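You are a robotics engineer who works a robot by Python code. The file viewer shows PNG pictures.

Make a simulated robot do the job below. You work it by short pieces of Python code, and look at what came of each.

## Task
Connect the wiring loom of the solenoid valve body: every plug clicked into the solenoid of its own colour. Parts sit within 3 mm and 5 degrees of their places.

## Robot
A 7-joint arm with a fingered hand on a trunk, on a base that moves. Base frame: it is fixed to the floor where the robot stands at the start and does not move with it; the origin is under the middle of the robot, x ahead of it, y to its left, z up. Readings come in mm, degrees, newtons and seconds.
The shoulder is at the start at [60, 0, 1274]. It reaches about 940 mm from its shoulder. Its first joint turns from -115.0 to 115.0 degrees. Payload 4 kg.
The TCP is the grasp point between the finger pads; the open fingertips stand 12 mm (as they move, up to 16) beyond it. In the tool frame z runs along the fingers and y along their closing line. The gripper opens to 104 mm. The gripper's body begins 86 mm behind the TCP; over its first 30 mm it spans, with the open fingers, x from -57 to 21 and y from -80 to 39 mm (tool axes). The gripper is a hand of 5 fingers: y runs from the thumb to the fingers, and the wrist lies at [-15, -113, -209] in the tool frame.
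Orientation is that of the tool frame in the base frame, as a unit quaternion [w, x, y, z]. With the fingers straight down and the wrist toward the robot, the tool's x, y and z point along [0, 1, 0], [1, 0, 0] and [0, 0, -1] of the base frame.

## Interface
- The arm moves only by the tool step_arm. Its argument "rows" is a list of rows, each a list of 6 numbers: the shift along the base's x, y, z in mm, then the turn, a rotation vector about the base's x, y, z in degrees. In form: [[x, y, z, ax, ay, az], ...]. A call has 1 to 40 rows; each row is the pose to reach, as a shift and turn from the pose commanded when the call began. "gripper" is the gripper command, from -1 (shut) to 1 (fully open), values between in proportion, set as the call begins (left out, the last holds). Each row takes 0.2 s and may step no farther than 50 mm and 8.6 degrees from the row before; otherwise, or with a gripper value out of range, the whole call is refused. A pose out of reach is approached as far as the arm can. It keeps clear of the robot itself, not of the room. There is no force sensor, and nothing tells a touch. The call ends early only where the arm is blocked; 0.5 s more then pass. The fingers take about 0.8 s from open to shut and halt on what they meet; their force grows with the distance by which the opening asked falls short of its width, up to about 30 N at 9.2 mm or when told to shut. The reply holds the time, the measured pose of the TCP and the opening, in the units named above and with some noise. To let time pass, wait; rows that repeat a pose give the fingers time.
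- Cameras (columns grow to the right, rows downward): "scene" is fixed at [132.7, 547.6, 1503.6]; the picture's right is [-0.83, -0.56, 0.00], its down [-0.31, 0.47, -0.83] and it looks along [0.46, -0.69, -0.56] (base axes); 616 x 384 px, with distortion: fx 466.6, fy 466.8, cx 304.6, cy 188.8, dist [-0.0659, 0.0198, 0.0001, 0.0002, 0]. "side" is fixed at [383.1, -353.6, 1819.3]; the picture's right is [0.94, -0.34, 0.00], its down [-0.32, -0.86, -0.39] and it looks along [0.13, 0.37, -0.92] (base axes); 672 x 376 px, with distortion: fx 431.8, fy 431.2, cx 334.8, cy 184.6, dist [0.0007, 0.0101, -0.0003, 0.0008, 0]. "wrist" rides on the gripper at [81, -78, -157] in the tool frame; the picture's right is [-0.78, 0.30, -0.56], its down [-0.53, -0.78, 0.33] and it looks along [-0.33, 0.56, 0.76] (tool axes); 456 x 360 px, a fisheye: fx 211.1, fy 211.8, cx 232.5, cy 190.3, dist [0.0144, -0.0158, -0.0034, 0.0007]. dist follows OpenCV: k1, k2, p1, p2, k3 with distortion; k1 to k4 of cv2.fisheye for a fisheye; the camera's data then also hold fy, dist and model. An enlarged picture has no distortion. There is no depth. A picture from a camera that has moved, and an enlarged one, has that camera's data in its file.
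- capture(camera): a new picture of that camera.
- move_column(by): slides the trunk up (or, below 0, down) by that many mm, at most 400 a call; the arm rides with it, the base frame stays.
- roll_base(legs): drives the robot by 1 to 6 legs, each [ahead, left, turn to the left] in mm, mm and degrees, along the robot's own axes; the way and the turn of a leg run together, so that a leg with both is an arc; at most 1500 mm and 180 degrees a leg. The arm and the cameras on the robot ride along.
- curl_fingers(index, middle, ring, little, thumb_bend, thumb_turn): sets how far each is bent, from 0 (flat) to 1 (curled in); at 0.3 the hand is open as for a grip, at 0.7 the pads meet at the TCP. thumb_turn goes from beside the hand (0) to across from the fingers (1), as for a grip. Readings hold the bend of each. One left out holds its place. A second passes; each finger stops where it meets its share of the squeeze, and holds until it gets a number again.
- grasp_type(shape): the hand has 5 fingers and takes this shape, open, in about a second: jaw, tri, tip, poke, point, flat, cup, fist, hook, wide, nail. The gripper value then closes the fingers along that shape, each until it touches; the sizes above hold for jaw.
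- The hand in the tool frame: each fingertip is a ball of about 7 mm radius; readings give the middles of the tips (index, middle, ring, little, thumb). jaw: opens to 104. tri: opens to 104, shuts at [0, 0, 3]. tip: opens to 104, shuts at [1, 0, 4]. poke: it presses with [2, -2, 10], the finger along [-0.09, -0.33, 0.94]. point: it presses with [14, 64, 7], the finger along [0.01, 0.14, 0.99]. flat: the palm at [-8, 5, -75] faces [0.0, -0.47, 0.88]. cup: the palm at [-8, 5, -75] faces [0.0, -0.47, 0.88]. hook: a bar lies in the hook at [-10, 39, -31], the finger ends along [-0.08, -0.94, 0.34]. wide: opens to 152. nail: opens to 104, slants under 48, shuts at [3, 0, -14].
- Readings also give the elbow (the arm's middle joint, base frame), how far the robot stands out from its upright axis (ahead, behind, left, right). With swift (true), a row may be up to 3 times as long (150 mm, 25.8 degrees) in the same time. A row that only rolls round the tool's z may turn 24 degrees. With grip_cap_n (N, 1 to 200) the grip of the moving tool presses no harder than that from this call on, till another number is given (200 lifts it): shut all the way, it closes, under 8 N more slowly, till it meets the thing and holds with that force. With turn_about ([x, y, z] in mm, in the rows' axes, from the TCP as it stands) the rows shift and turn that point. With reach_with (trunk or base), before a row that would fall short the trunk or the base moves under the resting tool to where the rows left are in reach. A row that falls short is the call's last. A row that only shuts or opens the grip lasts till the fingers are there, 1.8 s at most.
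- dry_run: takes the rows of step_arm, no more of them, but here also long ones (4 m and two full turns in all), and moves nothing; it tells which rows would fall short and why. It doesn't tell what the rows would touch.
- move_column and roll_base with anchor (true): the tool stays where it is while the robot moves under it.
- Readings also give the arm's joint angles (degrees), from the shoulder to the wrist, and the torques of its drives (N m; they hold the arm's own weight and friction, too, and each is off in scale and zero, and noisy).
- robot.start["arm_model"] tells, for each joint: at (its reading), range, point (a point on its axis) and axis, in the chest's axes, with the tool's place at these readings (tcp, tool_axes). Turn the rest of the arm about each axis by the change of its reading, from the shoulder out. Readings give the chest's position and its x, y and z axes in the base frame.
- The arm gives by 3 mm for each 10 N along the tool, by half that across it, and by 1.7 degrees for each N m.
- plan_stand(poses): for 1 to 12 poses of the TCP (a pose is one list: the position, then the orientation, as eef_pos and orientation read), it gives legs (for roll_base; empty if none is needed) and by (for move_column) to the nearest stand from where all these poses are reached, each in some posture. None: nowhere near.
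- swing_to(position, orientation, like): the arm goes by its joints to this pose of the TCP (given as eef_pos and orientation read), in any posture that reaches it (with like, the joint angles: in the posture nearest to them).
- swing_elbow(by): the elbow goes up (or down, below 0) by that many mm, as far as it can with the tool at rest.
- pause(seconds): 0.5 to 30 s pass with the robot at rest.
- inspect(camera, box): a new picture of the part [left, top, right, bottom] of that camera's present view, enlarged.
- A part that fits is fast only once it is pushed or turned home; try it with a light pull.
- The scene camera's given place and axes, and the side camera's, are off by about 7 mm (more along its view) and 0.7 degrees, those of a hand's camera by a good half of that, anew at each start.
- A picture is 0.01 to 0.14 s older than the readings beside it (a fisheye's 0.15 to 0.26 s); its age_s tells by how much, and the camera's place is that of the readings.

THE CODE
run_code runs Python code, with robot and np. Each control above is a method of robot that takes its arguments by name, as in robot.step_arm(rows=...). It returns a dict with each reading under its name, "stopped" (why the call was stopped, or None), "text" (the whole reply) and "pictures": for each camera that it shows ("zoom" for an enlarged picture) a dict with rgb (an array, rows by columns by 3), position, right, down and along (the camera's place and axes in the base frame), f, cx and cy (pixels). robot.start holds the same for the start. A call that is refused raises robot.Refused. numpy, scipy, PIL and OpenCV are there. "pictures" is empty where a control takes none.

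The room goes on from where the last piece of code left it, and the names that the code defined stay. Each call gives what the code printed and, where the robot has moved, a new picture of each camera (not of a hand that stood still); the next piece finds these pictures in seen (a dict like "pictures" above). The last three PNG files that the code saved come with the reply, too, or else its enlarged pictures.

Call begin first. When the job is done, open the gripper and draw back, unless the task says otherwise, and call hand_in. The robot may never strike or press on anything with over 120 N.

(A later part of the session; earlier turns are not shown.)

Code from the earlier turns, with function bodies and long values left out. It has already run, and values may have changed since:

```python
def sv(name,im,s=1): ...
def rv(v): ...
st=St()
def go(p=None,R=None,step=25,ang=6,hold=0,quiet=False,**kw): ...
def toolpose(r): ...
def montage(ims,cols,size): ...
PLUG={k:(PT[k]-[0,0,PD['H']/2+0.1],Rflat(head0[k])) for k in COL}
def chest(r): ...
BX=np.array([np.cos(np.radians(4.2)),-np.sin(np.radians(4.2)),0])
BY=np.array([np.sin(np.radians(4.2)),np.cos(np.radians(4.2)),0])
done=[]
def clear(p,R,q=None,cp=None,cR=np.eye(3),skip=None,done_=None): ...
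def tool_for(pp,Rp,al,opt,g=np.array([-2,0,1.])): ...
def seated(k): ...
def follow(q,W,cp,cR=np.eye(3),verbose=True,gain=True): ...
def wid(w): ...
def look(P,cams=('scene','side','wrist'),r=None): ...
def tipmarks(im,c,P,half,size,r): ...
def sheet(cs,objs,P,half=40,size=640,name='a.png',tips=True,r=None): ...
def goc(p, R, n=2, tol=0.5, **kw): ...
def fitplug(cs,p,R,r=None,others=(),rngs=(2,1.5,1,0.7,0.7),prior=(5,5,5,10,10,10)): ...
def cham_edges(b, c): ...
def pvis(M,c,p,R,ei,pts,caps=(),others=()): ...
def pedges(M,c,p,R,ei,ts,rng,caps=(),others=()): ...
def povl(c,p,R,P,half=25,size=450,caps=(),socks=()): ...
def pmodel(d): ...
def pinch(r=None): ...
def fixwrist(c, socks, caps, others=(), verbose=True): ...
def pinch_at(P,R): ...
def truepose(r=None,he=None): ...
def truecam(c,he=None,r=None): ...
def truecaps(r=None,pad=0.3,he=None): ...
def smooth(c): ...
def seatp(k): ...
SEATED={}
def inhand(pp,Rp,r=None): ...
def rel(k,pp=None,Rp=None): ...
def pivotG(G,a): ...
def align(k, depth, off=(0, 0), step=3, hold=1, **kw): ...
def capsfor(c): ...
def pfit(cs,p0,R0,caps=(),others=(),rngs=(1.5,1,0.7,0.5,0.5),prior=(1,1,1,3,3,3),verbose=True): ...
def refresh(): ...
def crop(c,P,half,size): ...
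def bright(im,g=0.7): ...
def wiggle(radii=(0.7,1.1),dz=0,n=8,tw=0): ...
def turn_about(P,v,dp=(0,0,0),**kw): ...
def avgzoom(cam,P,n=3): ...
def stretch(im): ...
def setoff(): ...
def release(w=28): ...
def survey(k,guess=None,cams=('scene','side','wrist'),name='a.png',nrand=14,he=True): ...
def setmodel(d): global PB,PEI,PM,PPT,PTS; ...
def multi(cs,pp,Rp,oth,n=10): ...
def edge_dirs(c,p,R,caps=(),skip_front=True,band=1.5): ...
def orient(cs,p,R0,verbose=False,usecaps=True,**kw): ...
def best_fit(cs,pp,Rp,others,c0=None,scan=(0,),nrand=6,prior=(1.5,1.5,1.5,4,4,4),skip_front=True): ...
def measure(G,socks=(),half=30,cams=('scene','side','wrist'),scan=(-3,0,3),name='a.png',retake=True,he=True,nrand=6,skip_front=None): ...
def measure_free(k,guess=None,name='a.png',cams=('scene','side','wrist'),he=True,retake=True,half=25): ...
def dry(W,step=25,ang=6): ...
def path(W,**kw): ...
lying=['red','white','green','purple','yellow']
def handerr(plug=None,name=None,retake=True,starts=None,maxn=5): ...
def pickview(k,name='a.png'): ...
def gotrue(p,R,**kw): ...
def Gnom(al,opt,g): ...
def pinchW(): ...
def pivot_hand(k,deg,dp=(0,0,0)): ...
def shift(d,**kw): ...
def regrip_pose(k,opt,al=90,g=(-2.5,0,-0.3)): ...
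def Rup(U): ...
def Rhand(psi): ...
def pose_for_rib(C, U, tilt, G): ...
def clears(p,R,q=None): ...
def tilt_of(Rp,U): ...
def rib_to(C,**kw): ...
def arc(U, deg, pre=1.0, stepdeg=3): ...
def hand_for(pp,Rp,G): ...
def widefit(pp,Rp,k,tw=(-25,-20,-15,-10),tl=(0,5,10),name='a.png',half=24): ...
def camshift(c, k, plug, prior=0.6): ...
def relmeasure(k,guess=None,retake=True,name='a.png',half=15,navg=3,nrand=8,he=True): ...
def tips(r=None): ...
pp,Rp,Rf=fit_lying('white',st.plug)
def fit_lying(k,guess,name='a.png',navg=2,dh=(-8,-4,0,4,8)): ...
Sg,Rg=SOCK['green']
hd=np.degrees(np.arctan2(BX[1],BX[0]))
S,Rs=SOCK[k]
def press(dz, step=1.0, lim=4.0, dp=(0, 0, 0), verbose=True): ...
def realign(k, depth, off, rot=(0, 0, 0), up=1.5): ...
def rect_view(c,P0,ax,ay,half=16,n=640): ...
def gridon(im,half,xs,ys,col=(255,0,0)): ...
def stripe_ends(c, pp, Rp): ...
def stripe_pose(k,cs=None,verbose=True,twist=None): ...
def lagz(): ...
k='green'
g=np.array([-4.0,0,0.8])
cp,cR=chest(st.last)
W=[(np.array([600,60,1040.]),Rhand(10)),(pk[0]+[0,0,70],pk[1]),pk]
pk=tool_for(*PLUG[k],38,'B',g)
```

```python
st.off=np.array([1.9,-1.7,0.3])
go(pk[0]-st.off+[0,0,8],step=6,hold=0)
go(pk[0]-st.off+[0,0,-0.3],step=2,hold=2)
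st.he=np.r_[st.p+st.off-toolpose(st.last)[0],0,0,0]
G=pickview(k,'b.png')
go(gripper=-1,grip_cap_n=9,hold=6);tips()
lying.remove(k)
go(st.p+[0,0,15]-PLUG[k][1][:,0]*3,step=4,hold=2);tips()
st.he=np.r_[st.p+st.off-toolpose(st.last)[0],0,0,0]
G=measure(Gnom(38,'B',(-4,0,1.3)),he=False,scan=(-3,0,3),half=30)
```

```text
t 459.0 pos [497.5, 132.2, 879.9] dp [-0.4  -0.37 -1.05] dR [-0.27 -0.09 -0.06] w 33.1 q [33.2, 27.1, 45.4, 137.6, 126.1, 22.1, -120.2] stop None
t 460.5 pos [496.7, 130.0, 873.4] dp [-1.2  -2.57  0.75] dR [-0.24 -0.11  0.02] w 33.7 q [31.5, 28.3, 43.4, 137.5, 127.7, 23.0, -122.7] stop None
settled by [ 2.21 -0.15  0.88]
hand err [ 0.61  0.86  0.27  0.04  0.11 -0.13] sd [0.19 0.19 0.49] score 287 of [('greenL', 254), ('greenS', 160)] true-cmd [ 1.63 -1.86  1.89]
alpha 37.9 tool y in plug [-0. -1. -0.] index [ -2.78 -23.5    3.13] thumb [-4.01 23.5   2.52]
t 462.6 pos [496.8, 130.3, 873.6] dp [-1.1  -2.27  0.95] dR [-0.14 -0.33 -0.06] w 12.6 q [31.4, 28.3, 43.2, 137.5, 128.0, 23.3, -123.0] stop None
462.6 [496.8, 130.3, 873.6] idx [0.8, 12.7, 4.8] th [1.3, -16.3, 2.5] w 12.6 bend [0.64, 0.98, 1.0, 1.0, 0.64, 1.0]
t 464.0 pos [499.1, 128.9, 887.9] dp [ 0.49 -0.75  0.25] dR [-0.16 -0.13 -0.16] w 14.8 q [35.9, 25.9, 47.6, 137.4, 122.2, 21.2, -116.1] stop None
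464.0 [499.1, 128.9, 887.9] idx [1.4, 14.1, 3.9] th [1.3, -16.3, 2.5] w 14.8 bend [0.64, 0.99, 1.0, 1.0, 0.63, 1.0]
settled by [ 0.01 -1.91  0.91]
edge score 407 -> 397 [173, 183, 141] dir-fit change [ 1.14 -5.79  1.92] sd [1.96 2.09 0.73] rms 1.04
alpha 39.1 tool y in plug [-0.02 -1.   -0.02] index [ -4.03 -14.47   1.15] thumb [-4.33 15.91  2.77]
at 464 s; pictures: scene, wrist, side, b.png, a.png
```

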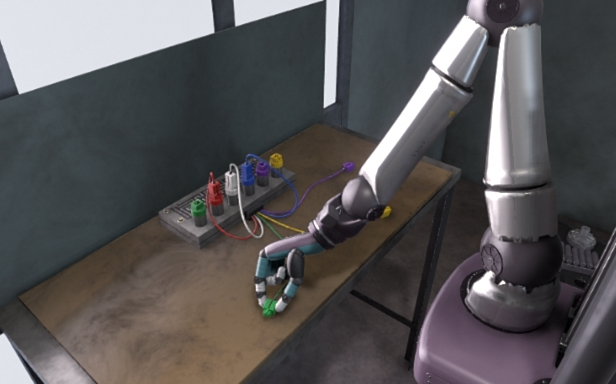

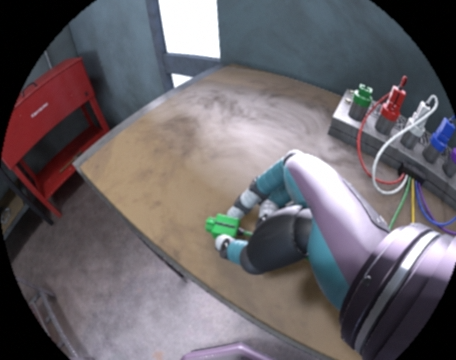

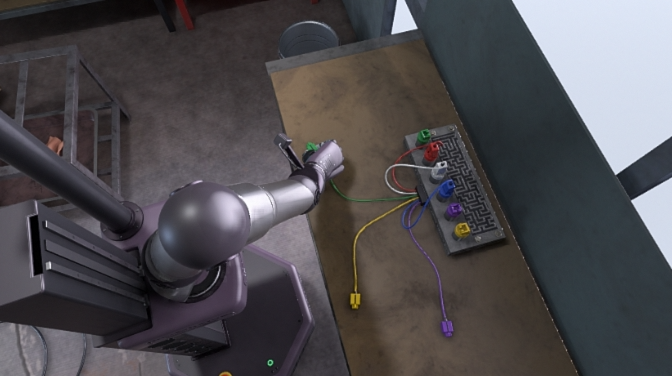

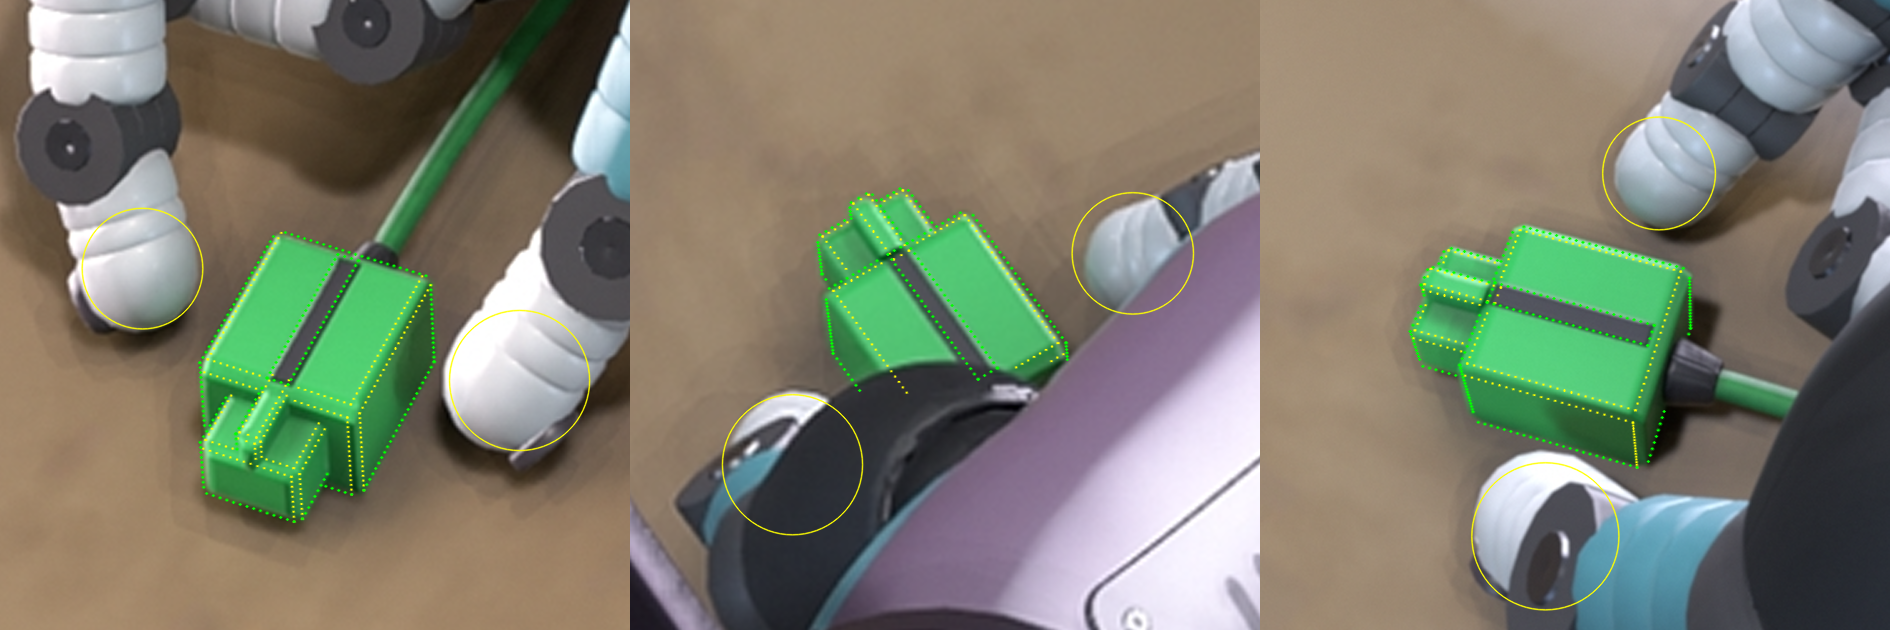

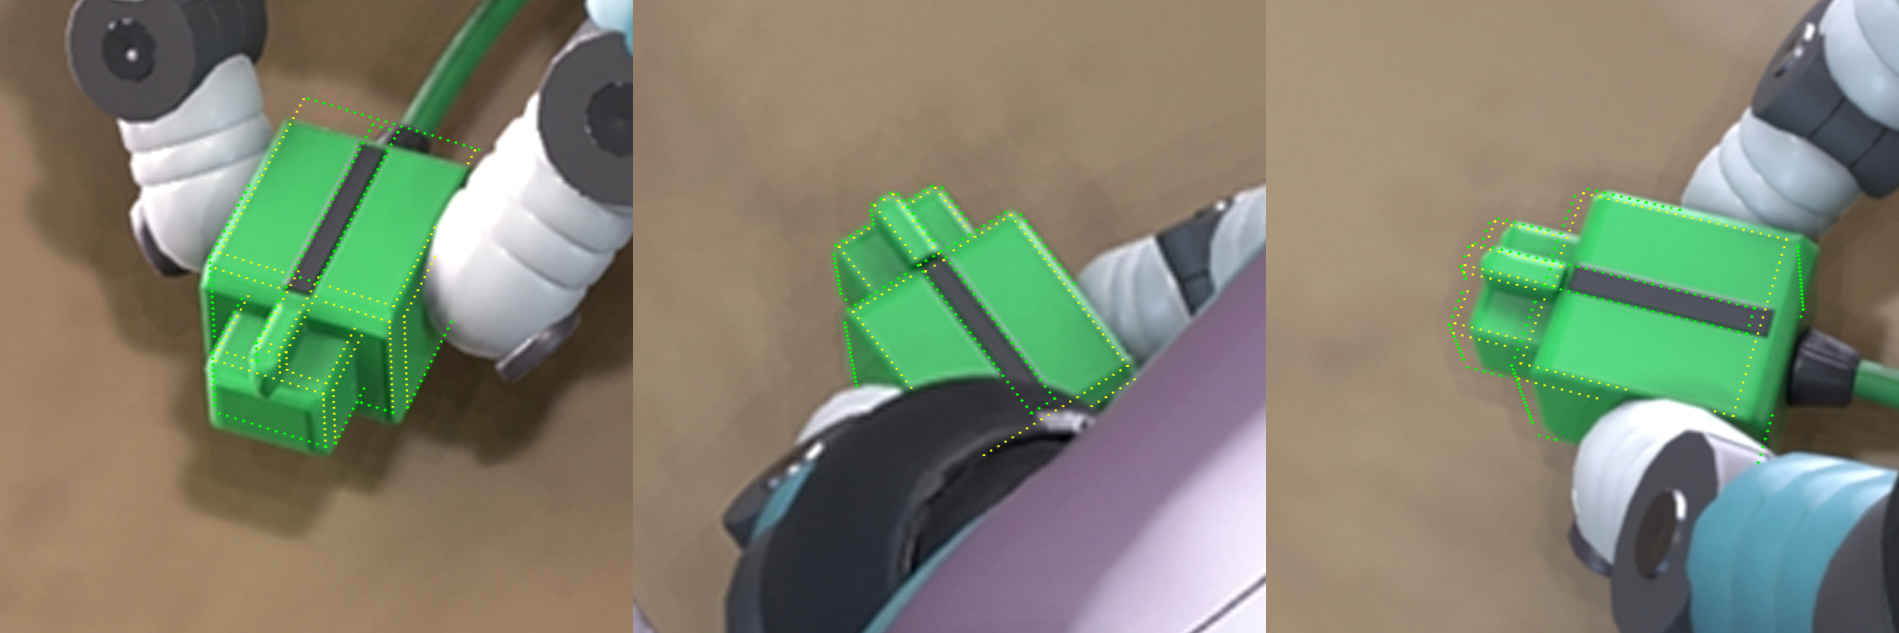

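```python
G=Gnom(38.5,'B',(-2.8,0,1.7))
rest=hand_for(Sg-BX*1.5+[0,0,7.65],Rf(hd),G)
st.off=np.array([2.0,-2.3,-0.1])
W=[(st.p+[15,-15,60],st.R),(np.array([580,100,1000.]),Rhand(14)),(np.array([650,80,1030.]),Rhand(-45)),(np.array([690,65,1010.]),rv(BY*-30)@Rhand(hd-90)),(rest[0]-st.off-BX*10+[0,0,25],rest[1])]
cp,cR=chest(st.last);follow(st.last['joint angles'],[(st.p,st.R)]+W,cp,cR)
path(W,step=20,ang=4)
go(rest[0]-st.off+[0,0,15],step=5,hold=0);go(st.p+[0,0,-9],step=3,hold=2)
refresh();st.he=np.r_[st.p+st.off-toolpose(st.last)[0],0,0,0]
G=measure(G,socks=('green',),scan=(-3,0,3),half=40,he=False)
```

```text
[514. 115. 948.] [ 37.  11.  43. 133.  88.  29. -74.] clear (35.0, 'table', 15) margin 15 maxstep 10
[ 580.  100. 1000.] [ -4.   4.  19. 115. -16.  25.  21.] clear (92.5, 'table', 15) margin 15 maxstep 14
[ 650.   80. 1030.] [-27.  20.   3.  91. -41.  65.  91.] clear (98.4, 'red', 5) margin 15 maxstep 14
[ 690.   65. 1010.] [-36.  29.  -6.  87. -46.  73. 153.] clear (66.2, 'red', 5) margin 15 maxstep 14
[728.  54. 987.] [-35.  33.  -7.  88. -54.  65. 164.] clear (24.0, 'red', 5) margin 8 maxstep 14
t 465.8 pos [513.1, 113.2, 948.2] dp [-0.51 -1.45  0.55] dR [-0.07 -0.02  0.31] w 14.9 q [54.7, 16.8, 63.7, 133.1, 82.2, 21.9, -72.1] stop None
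t 468.4 pos [581.0, 98.6, 998.9] dp [ 1.  -1.4 -1.1] dR [-0.32 -0.04  0.13] w 14.9 q [16.1, 4.7, 40.3, 115.3, -20.4, 25.7, 24.5] stop None
t 472.4 pos [649.6, 79.0, 1030.2] dp [-0.4 -1.   0.2] dR [-0.03  0.36  0.03] w 14.3 q [-7.8, 21.4, 27.5, 90.5, -49.5, 70.1, 95.7] stop None
t 476.1 pos [690.5, 63.8, 1009.0] dp [ 0.5 -1.2 -1. ] dR [-0.17  0.21 -0.  ] w 13.2 q [-18.6, 29.6, 18.0, 87.2, -56.3, 79.2, 158.2] stop None
t 477.2 pos [726.8, 52.3, 986.4] dp [-1.2  -1.48 -0.31] dR [-0.11  0.29  0.03] w 14.0 q [-18.7, 33.8, 15.7, 88.3, -64.7, 72.8, 168.4] stop None
t 478.3 pos [738.1, 51.6, 975.6] dp [ 0.13 -1.44 -1.11] dR [-0.11  0.29  0.03] w 14.1 q [-18.6, 35.9, 15.1, 86.7, -65.3, 72.0, 168.5] stop None
t 479.4 pos [738.5, 51.0, 967.7] dp [ 0.53 -2.04 -0.01] dR [-0.11  0.29  0.03] w 14.2 q [-18.8, 36.7, 14.8, 87.1, -65.8, 71.4, 169.5] stop None
settled by [-0.37 -0.48 -0.22]
scene hidden by arm
edge score 279 -> 267 [184, 208] dir-fit change [ 2.36  1.58 -0.6 ] sd [4.42 1.09 0.49] rms 0.14
alpha 33.7 tool y in plug [ 0.   -1.    0.05] index [ -2.51 -14.53   2.15] thumb [-3.29 15.27  1.53]
nose tip in socket frame (depth, w, u) [-15.04  -0.15  17.56] turn about (n,w,u) [  2.19 -94.43   2.05]
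at 480 s; pictures: scene, wrist, side, a.png
```

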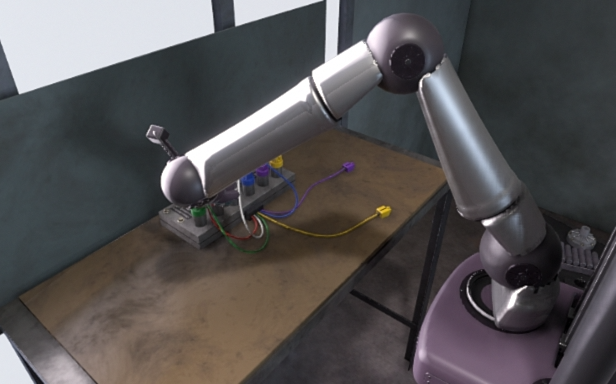

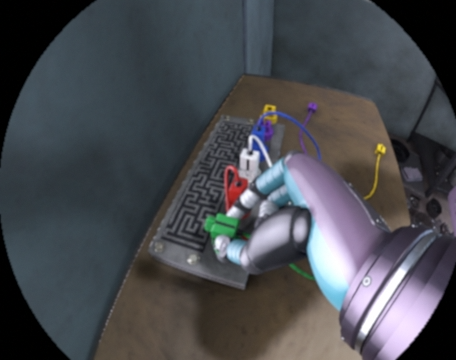

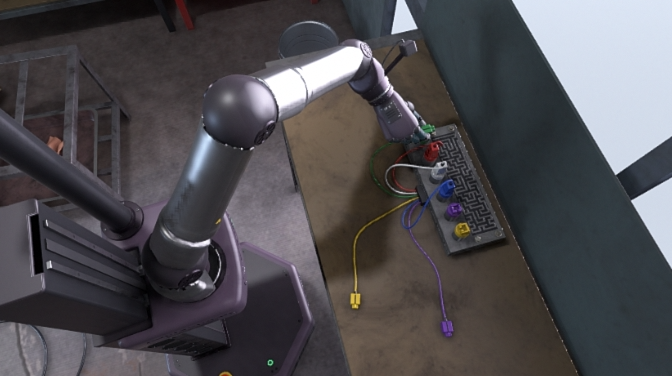

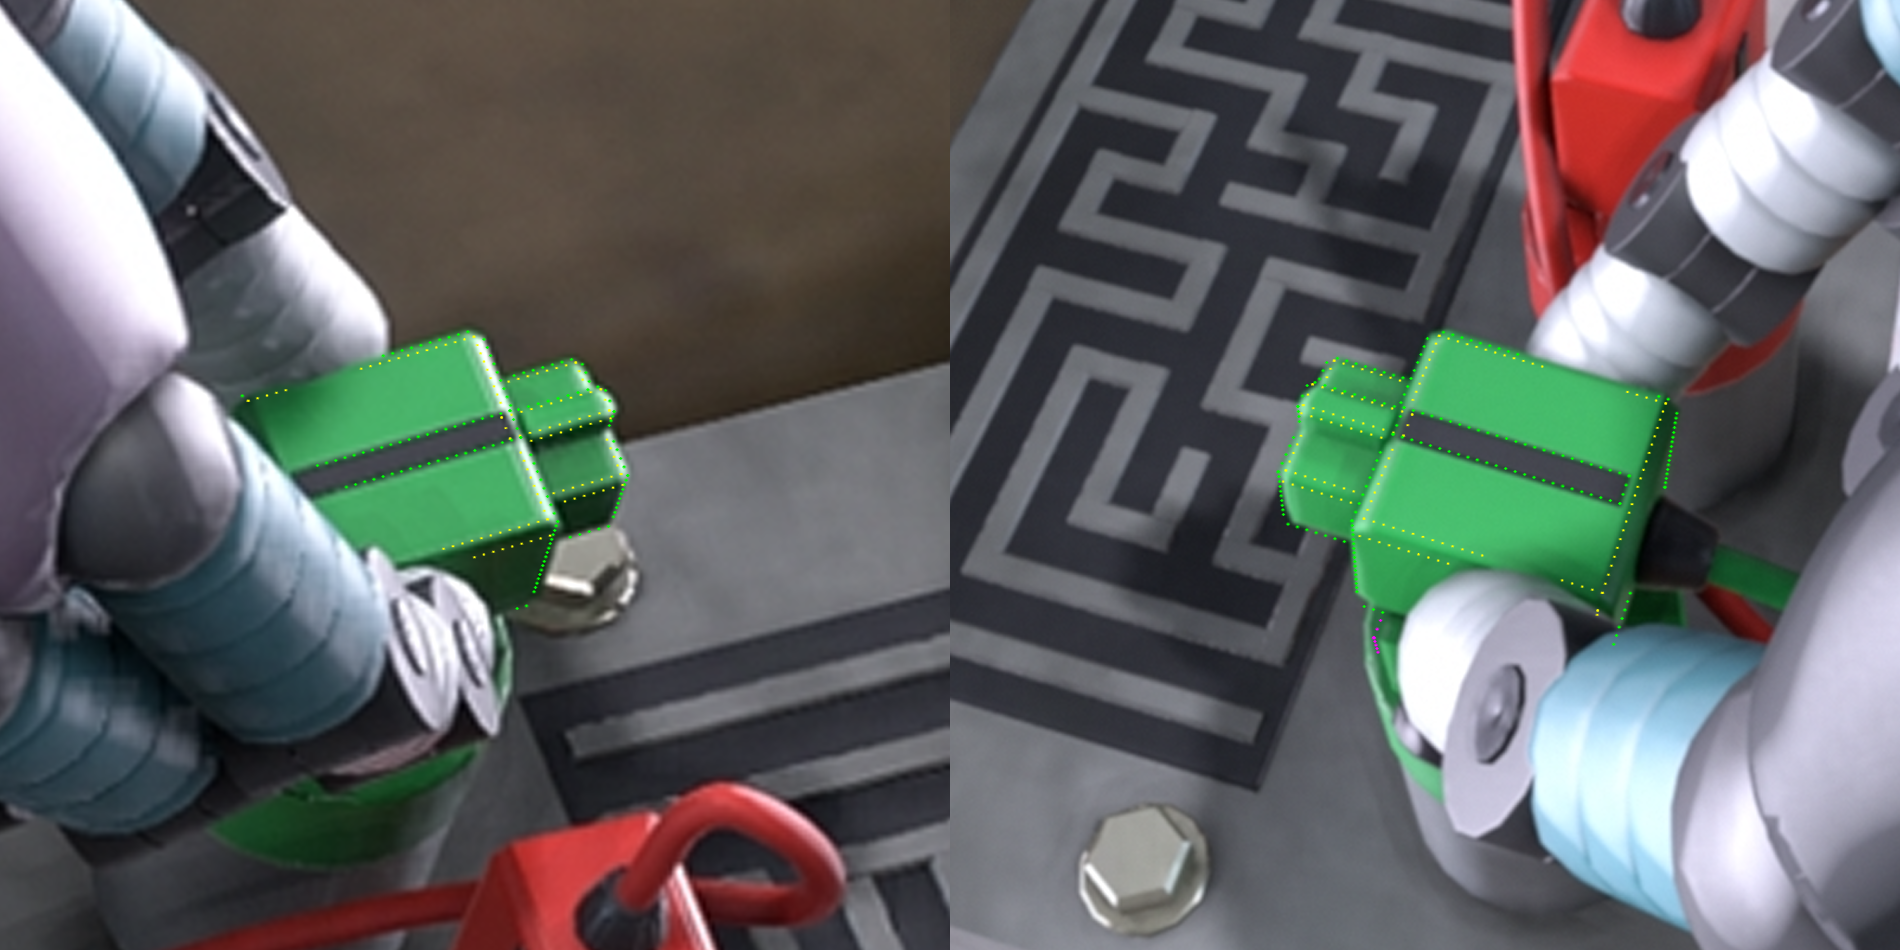

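```python
def slide_pinch(drop,by,back=(0,0,0)):
    go(st.p+[0,0,-drop-0.4],step=1.5,hold=1,quiet=True)
    for cap in (5,2.5): go(gripper=-1,grip_cap_n=cap,hold=3,quiet=True)
    go(st.p+[0,0,-by-1.4]+np.array(back),step=0.9,hold=3);tips()
    go(gripper=-1,grip_cap_n=1.5,hold=3,quiet=True)
    go(st.p+[0,0,0.8],hold=1,quiet=True)
    go(gripper=-1,grip_cap_n=9,hold=4,quiet=True);tips()
    go(st.p+[0,0,9],step=3,hold=2);tips()
slide_pinch(5.7,2.8,-BX*1.2)
refresh();st.he=np.r_[st.p+st.off-toolpose(st.last)[0],0,0,0]
G=measure(Gnom(37,'B',(-3.9,0,-0.9)),socks=('green',),scan=(-4,0,4),half=40,he=False)
```

```text
t 484.6 pos [736.3, 50.7, 957.9] dp [-0.47 -2.43  0.49] dR [-0.11  0.29  0.03] w 12.0 q [-19.1, 37.5, 14.4, 87.7, -66.2, 70.7, 170.8] stop None
484.6 [736.3, 50.7, 957.9] idx [0.7, 12.0, 4.1] th [1.4, -13.6, 3.3] w 12.0 bend [0.66, 0.97, 0.99, 0.99, 0.65, 1.0]
487.3 [736.2, 50.4, 958.2] idx [0.7, 11.2, 3.9] th [1.1, -13.5, 3.9] w 10.8 bend [0.66, 0.98, 0.99, 1.0, 0.65, 1.0]
t 488.4 pos [735.3, 51.5, 966.4] dp [-1.47 -1.63 -0.81] dR [-0.11  0.29  0.03] w 10.8 q [-19.1, 36.5, 14.5, 87.4, -65.6, 71.2, 169.7] stop None
488.4 [735.3, 51.5, 966.4] idx [0.7, 11.2, 3.9] th [1.1, -13.5, 3.9] w 10.8 bend [0.66, 0.98, 0.99, 1.0, 0.65, 1.0]
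settled by [ 0.88 -1.03  0.99]
scene hidden by arm
edge score 284 -> 284 [217, 209] dir-fit change [-0.1   0.43 -0.02] sd [5.   0.83 0.4 ] rms 0.61
alpha 35.1 tool y in plug [-0.03 -1.    0.01] index [ -3.67 -11.04  -2.72] thumb [-2.52 13.63 -2.7 ]
nose tip in socket frame (depth, w, u) [-17.89  -0.04  16.32] turn about (n,w,u) [ -1.34 -93.09   1.64]
at 488 s; pictures: scene, wrist, side, a.png
```

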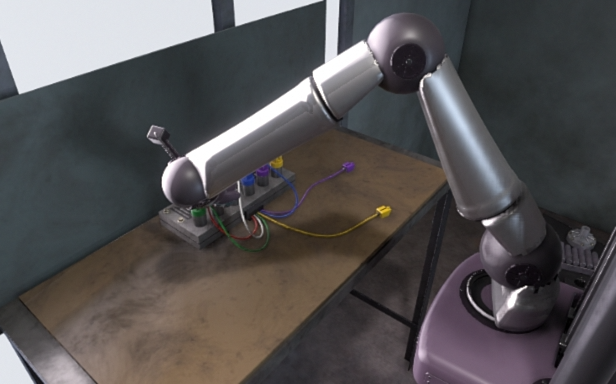

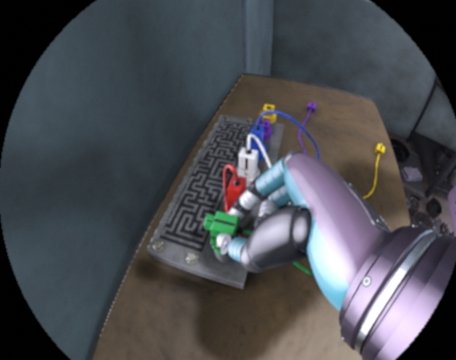

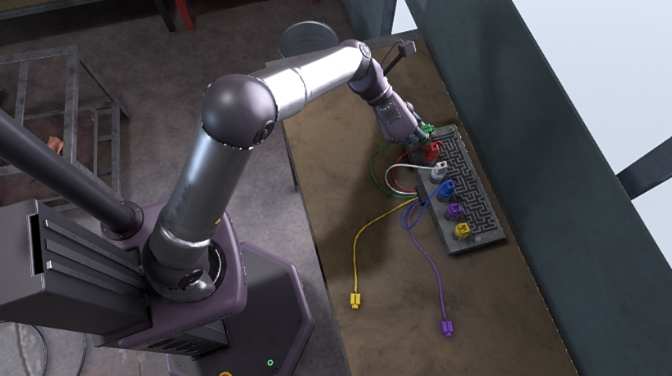

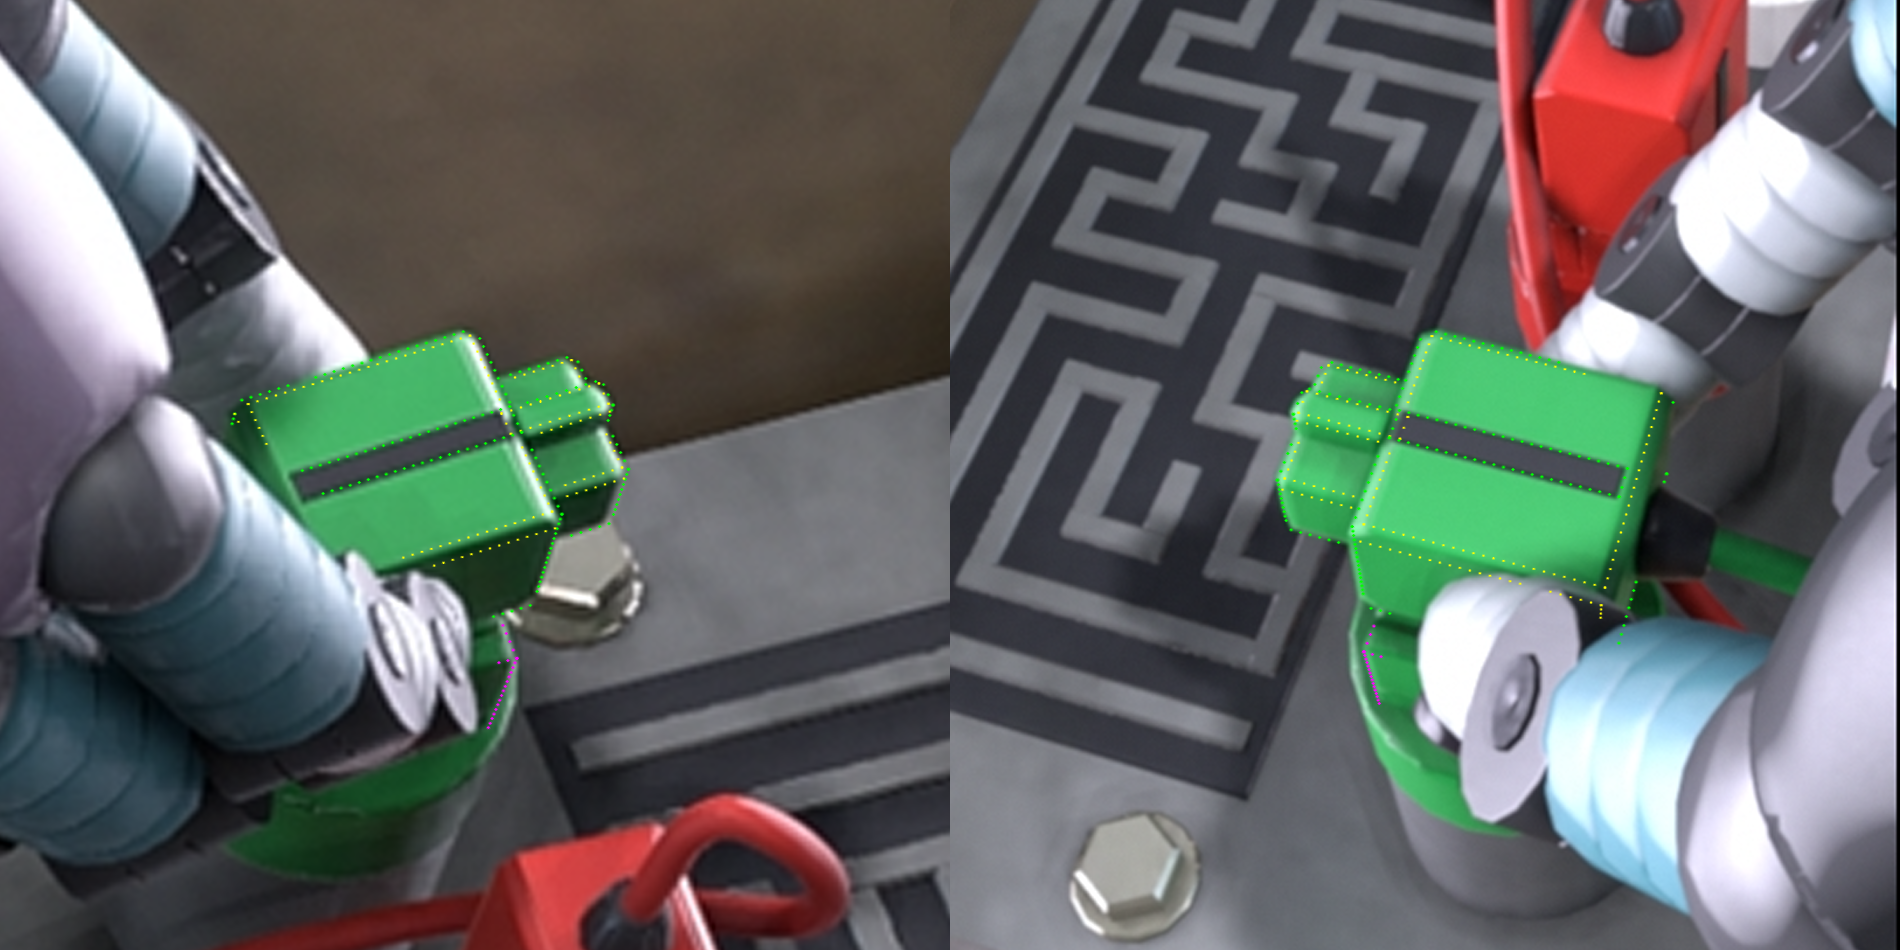

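```python
go(st.p+[0,0,-8.3],step=2,hold=1,quiet=True);tips()
for cap in (6,4,2.5,1.5,1):
    go(gripper=-1,grip_cap_n=cap,hold=5,quiet=True);tips()
print(st.last['text'][:900])
```

```text
489.8 [736.8, 52.1, 958.8] idx [1.1, 12.5, 4.0] th [1.1, -13.5, 3.9] w 9.6 bend [0.66, 0.98, 1.0, 1.0, 0.66, 1.0]
491.0 [736.7, 52.1, 958.7] idx [1.1, 12.5, 4.0] th [1.6, -13.1, 2.4] w 9.2 bend [0.65, 0.97, 0.99, 1.0, 0.66, 1.0]
492.3 [736.7, 52.1, 958.7] idx [1.1, 12.5, 4.0] th [1.6, -13.1, 2.4] w 9.2 bend [0.65, 0.97, 0.99, 1.0, 0.66, 1.0]
493.6 [736.7, 52.1, 958.7] idx [0.6, 12.4, 5.2] th [1.2, -12.3, 2.9] w 9.2 bend [0.65, 0.97, 0.98, 0.99, 0.66, 1.0]
494.9 [736.7, 52.1, 958.7] idx [1.1, 12.0, 3.4] th [1.2, -14.2, 3.1] w 8.6 bend [0.65, 0.95, 0.97, 0.98, 0.66, 1.0]
496.2 [736.7, 52.1, 958.7] idx [1.1, 12.0, 3.4] th [0.7, -14.7, 3.1] w 11.6 bend [0.66, 0.95, 0.97, 0.97, 0.65, 1.0]
t: 496.2
eef_pos: [736.7, 52.1, 958.7]
orientation: [0.013, 0.944, -0.034, 0.327]
grip_width: 11.6
shape: tip
bend: [0.66, 0.95, 0.97, 0.97, 0.65, 1.0]
fingertips: [[1.1, 12.0, 3.4], [-8.5, -2.7, -50.2], [-25.5, -7.4, -57.8], [-36.1, -7.2, -62.9], [0.7, -14.7, 3.1]]
joint angles: [-19.3, 37.3, 14.2, 87.7, -66.0, 70.7, 170.7]
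joint torques: [0.28, -16.77, 1.01, -7.1, -0.75, 0.67, 0.0]
elbow: [370.7, 1.8, 1311.6]
joints allow a turn about the tool's z of: [100.0, -100.0]
trunk travel left (down, up): [-610.0, 380.0]
robot x, y, heading: [112.2, -65.7, 0.3]
stands out: [643.0, 276.0, 305.0, 276.0]
chest position: [109.8, -68.5, 1031.1]
chest axes: [[1.0, 0.0018, -0.0016], [-0.0018, 1.0, -0.0013], [0.0016, 0.0013, 1.0]]
at 496 s; pictures: scene, wrist, side
```

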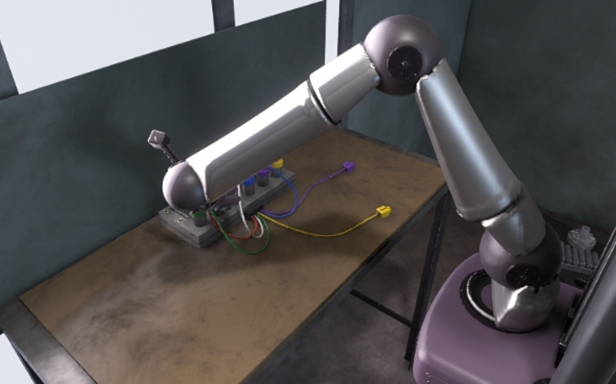

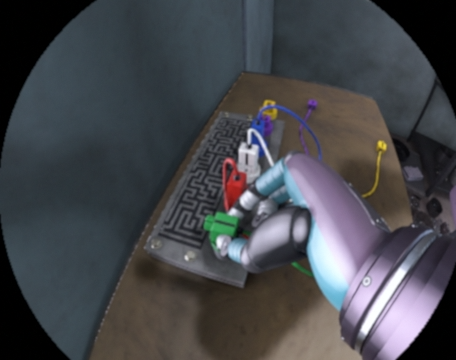

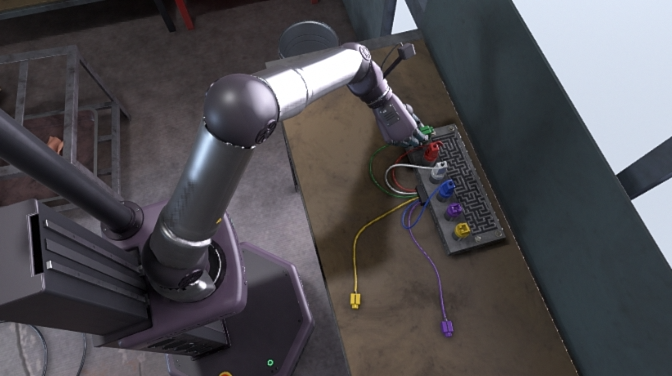

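```python
refresh();st.he=np.r_[st.p+st.off-toolpose(st.last)[0],0,0,0]
G1=measure(G,socks=('green',),scan=(-3,0,3),half=28,he=False)
sv('b.png',montage([crop(c,st.plug[0],26,950) for c in [truecam(c) for c in st.cs]],2,950))
```

```text
settled by [ 0.54 -0.88 -0.64]
scene hidden by arm
edge score 296 -> 294 [215, 210] dir-fit change [0.08 0.45 0.04] sd [4.77 0.82 0.37] rms 0.23
alpha 34.2 tool y in plug [-0.03 -1.   -0.  ] index [ -3.41 -12.57  -2.07] thumb [-3.09 14.13 -2.01]
nose tip in socket frame (depth, w, u) [-9.75  0.68 16.04] turn about (n,w,u) [ -1.71 -93.91   1.11]
at 496 s; pictures: a.png, b.png
```

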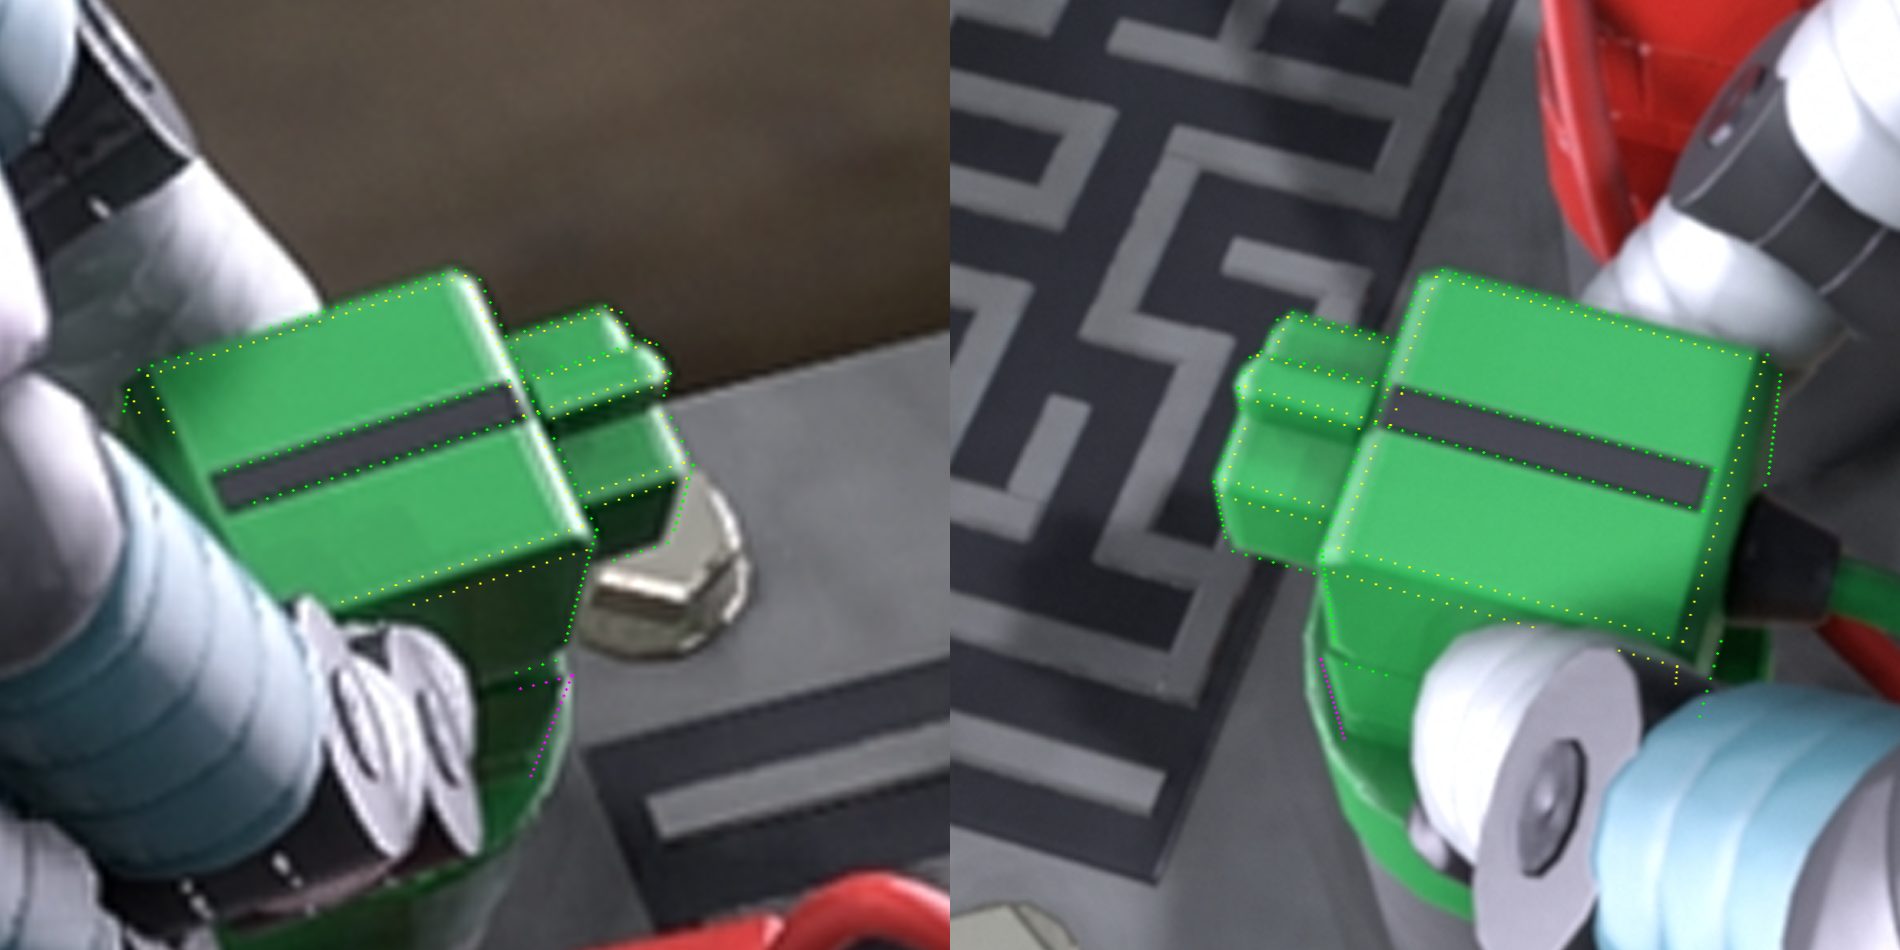

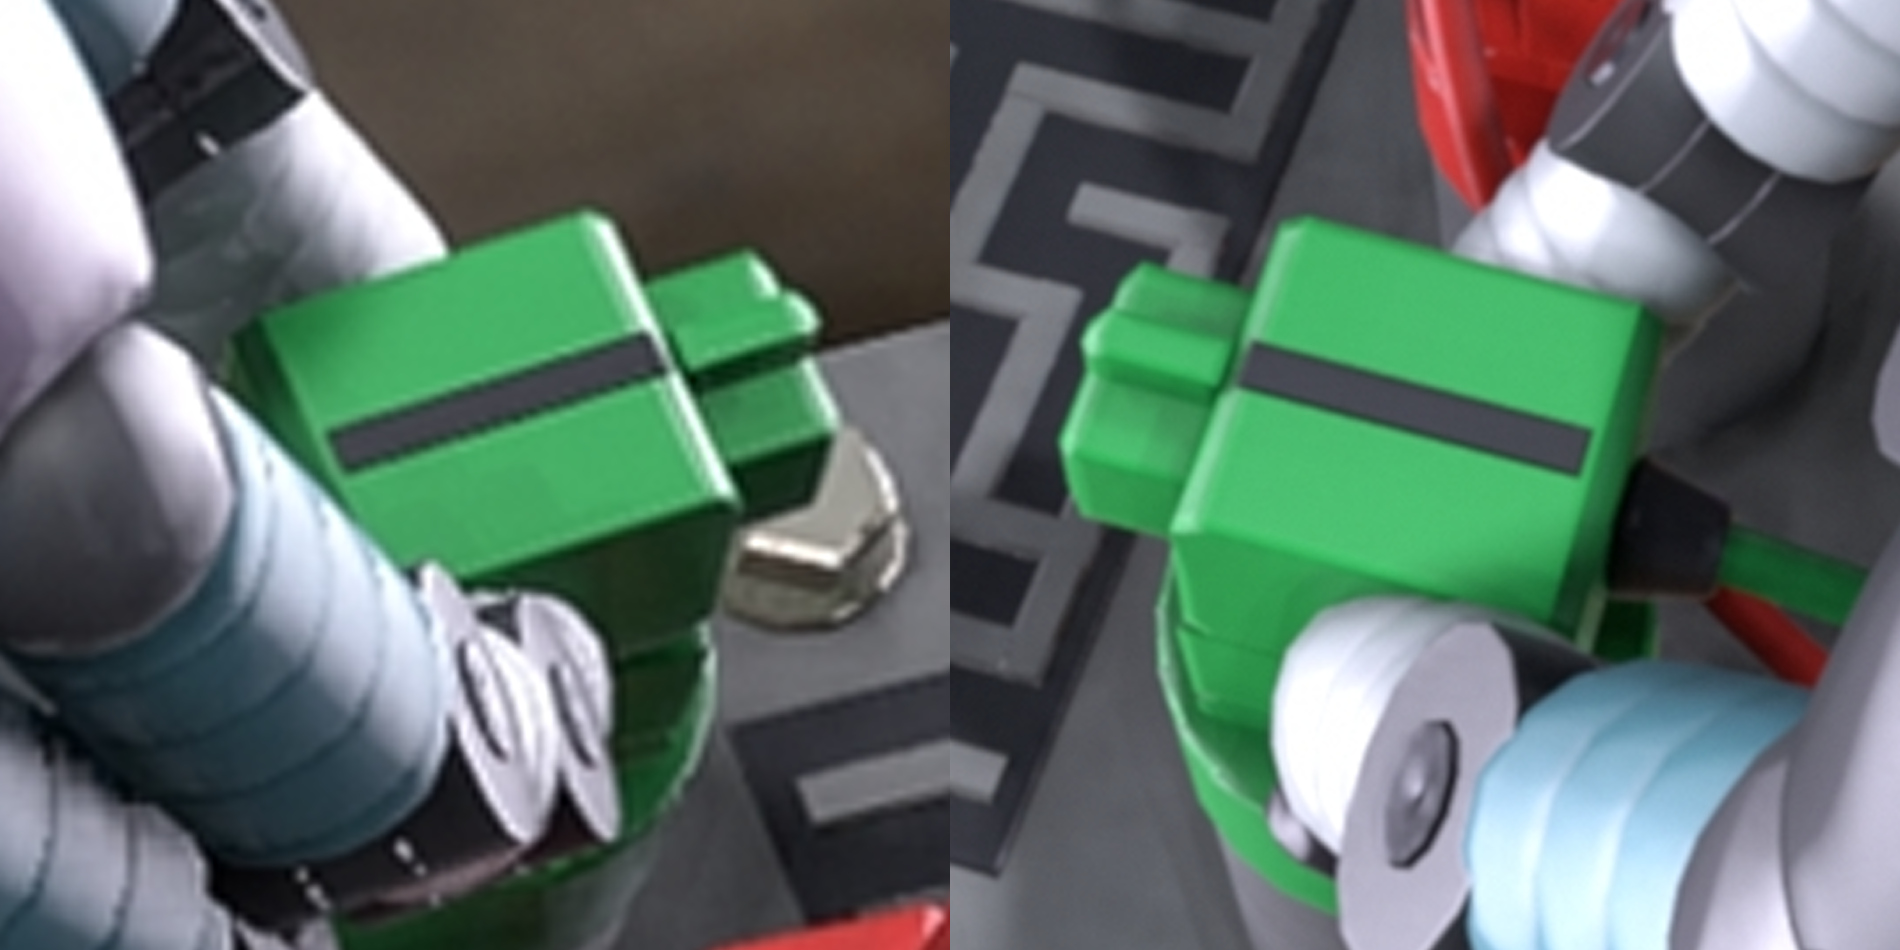

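```python
G=G1
go(gripper=-1,grip_cap_n=7,hold=4,quiet=True);tips()
go(st.p+[0,0,10],step=3,hold=1,quiet=True);tips()
lay=hand_for(np.array([555,175,869.8]),Rf(118),G);print(lay[1][:,2],clear(*lay))
st.off=np.array([1.6,-1.9,0.])
W=[(st.p+[-15,3,18],st.R),(np.array([690,70,1010.]),rv(BY*-30)@Rhand(hd-90)),(np.array([650,90,1020.]),Rhand(-45)),(np.array([600,130,990.]),Rhand(24)),(lay[0]-st.off+[0,0,60],lay[1]),(lay[0]-st.off+[0,0,12],lay[1])]
cp,cR=chest(st.last);follow(st.last['joint angles'],[(st.p,st.R)]+W,cp,cR)
path(W,step=15,ang=4);tips()
go(lay[0]-st.off+[0,0,4.5],step=2,hold=2);tips()
refresh();st.he=np.r_[st.p+st.off-toolpose(st.last)[0],0,0,0]
G=measure(G,scan=(-4,0,4),half=30,he=False);print(st.plug[0],st.plug[1].T)
```

```text
497.3 [736.7, 52.1, 958.7] idx [0.4, 11.3, 3.5] th [0.7, -13.5, 2.2] w 9.1 bend [0.66, 0.97, 0.99, 1.0, 0.66, 1.0]
498.5 [736.7, 51.4, 968.6] idx [0.4, 11.3, 3.5] th [0.7, -13.5, 2.2] w 9.1 bend [0.66, 0.97, 0.99, 1.0, 0.66, 1.0]
[-0.25  0.5  -0.83] (9.5, 'table', 15)
[722.  56. 987.] [-21.  33.  13.  89. -64.  72. 169.] clear (17.6, 'red', 5) margin 2 maxstep 2
[ 690.   70. 1010.] [-22.  30.  15.  86. -55.  78. 158.] clear (41.6, 'red', 5) margin 2 maxstep 4
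[ 650.   90. 1020.] [-20.  21.  13.  90. -45.  67.  95.] clear (70.0, 'red', 5) margin 2 maxstep 4
[600. 130. 990.] [ -2.  10.  22. 111.  -8.  23.   5.] clear (97.3, 'green', 5) margin 2 maxstep 9
[557. 172. 930.] [ 35.  32.  57. 119.  47.  14. -48.] clear (69.5, 'table', 15) margin 2 maxstep 9
[557. 172. 882.] [ 35.  44.  58. 120.  48.   6. -58.] clear (21.5, 'table', 15) margin 2 maxstep 9
t 499.6 pos [722.4, 54.2, 986.1] dp [ 0.63 -1.93 -0.81] dR [-0.11  0.29  0.03] w 9.1 q [-19.8, 33.2, 14.7, 89.1, -64.1, 72.6, 168.7] stop None
t 500.8 pos [690.6, 67.6, 1010.6] dp [ 0.6 -2.4  0.6] dR [-0.07 -0.04  0.03] w 9.0 q [-19.5, 30.0, 17.5, 86.6, -56.1, 79.4, 158.6] stop None
t 504.4 pos [651.0, 88.8, 1021.1] dp [ 1.  -1.2  1.1] dR [0.06 0.15 0.43] w 9.0 q [-8.7, 22.6, 27.8, 90.6, -50.6, 69.8, 97.6] stop None
t 508.5 pos [599.8, 129.4, 990.0] dp [-0.2 -0.6  0. ] dR [-0.29  0.19  0.24] w 9.0 q [21.9, 13.7, 50.1, 110.5, -25.4, 25.2, 19.4] stop None
t 510.9 pos [556.0, 168.7, 928.2] dp [-0.59 -3.26 -1.74] dR [0.09 0.04 0.13] w 9.0 q [44.0, 42.9, 70.9, 118.9, -11.9, 10.7, 4.7] stop None
t 512.3 pos [555.9, 168.9, 882.2] dp [-0.69 -3.06  0.26] dR [0.05 0.19 0.17] w 9.0 q [39.3, 48.1, 63.6, 120.0, -14.6, 4.3, 2.4] stop None
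512.3 [555.9, 168.9, 882.2] idx [0.4, 11.3, 3.5] th [0.7, -13.5, 2.2] w 9.0 bend [0.66, 0.97, 0.99, 1.0, 0.66, 1.0]
t 513.6 pos [555.7, 169.6, 874.0] dp [-0.89 -2.36 -0.44] dR [0.09 0.04 0.13] w 9.0 q [38.4, 48.9, 62.4, 120.0, -14.9, 3.3, 2.1] stop None
513.6 [555.7, 169.6, 874.0] idx [0.4, 11.3, 3.5] th [0.7, -13.5, 2.2] w 9.0 bend [0.66, 0.97, 0.99, 1.0, 0.66, 1.0]
settled by [ 0.68 -1.49  1.34]
edge score 464 -> 422 [236, 124, 214] dir-fit change [ 2.52  2.35 -0.53] sd [1.01 1.55 0.69] rms 0.65
alpha 31.4 tool y in plug [-0.01 -1.    0.02] index [ -4.65 -11.51  -1.78] thumb [-4.86 13.31 -0.95]
[554.99 176.   873.97] [[-0.45  0.89  0.05]
 [-0.89 -0.45  0.02]
 [ 0.04 -0.03  1.  ]]
at 514 s; pictures: scene, wrist, side, a.png
```

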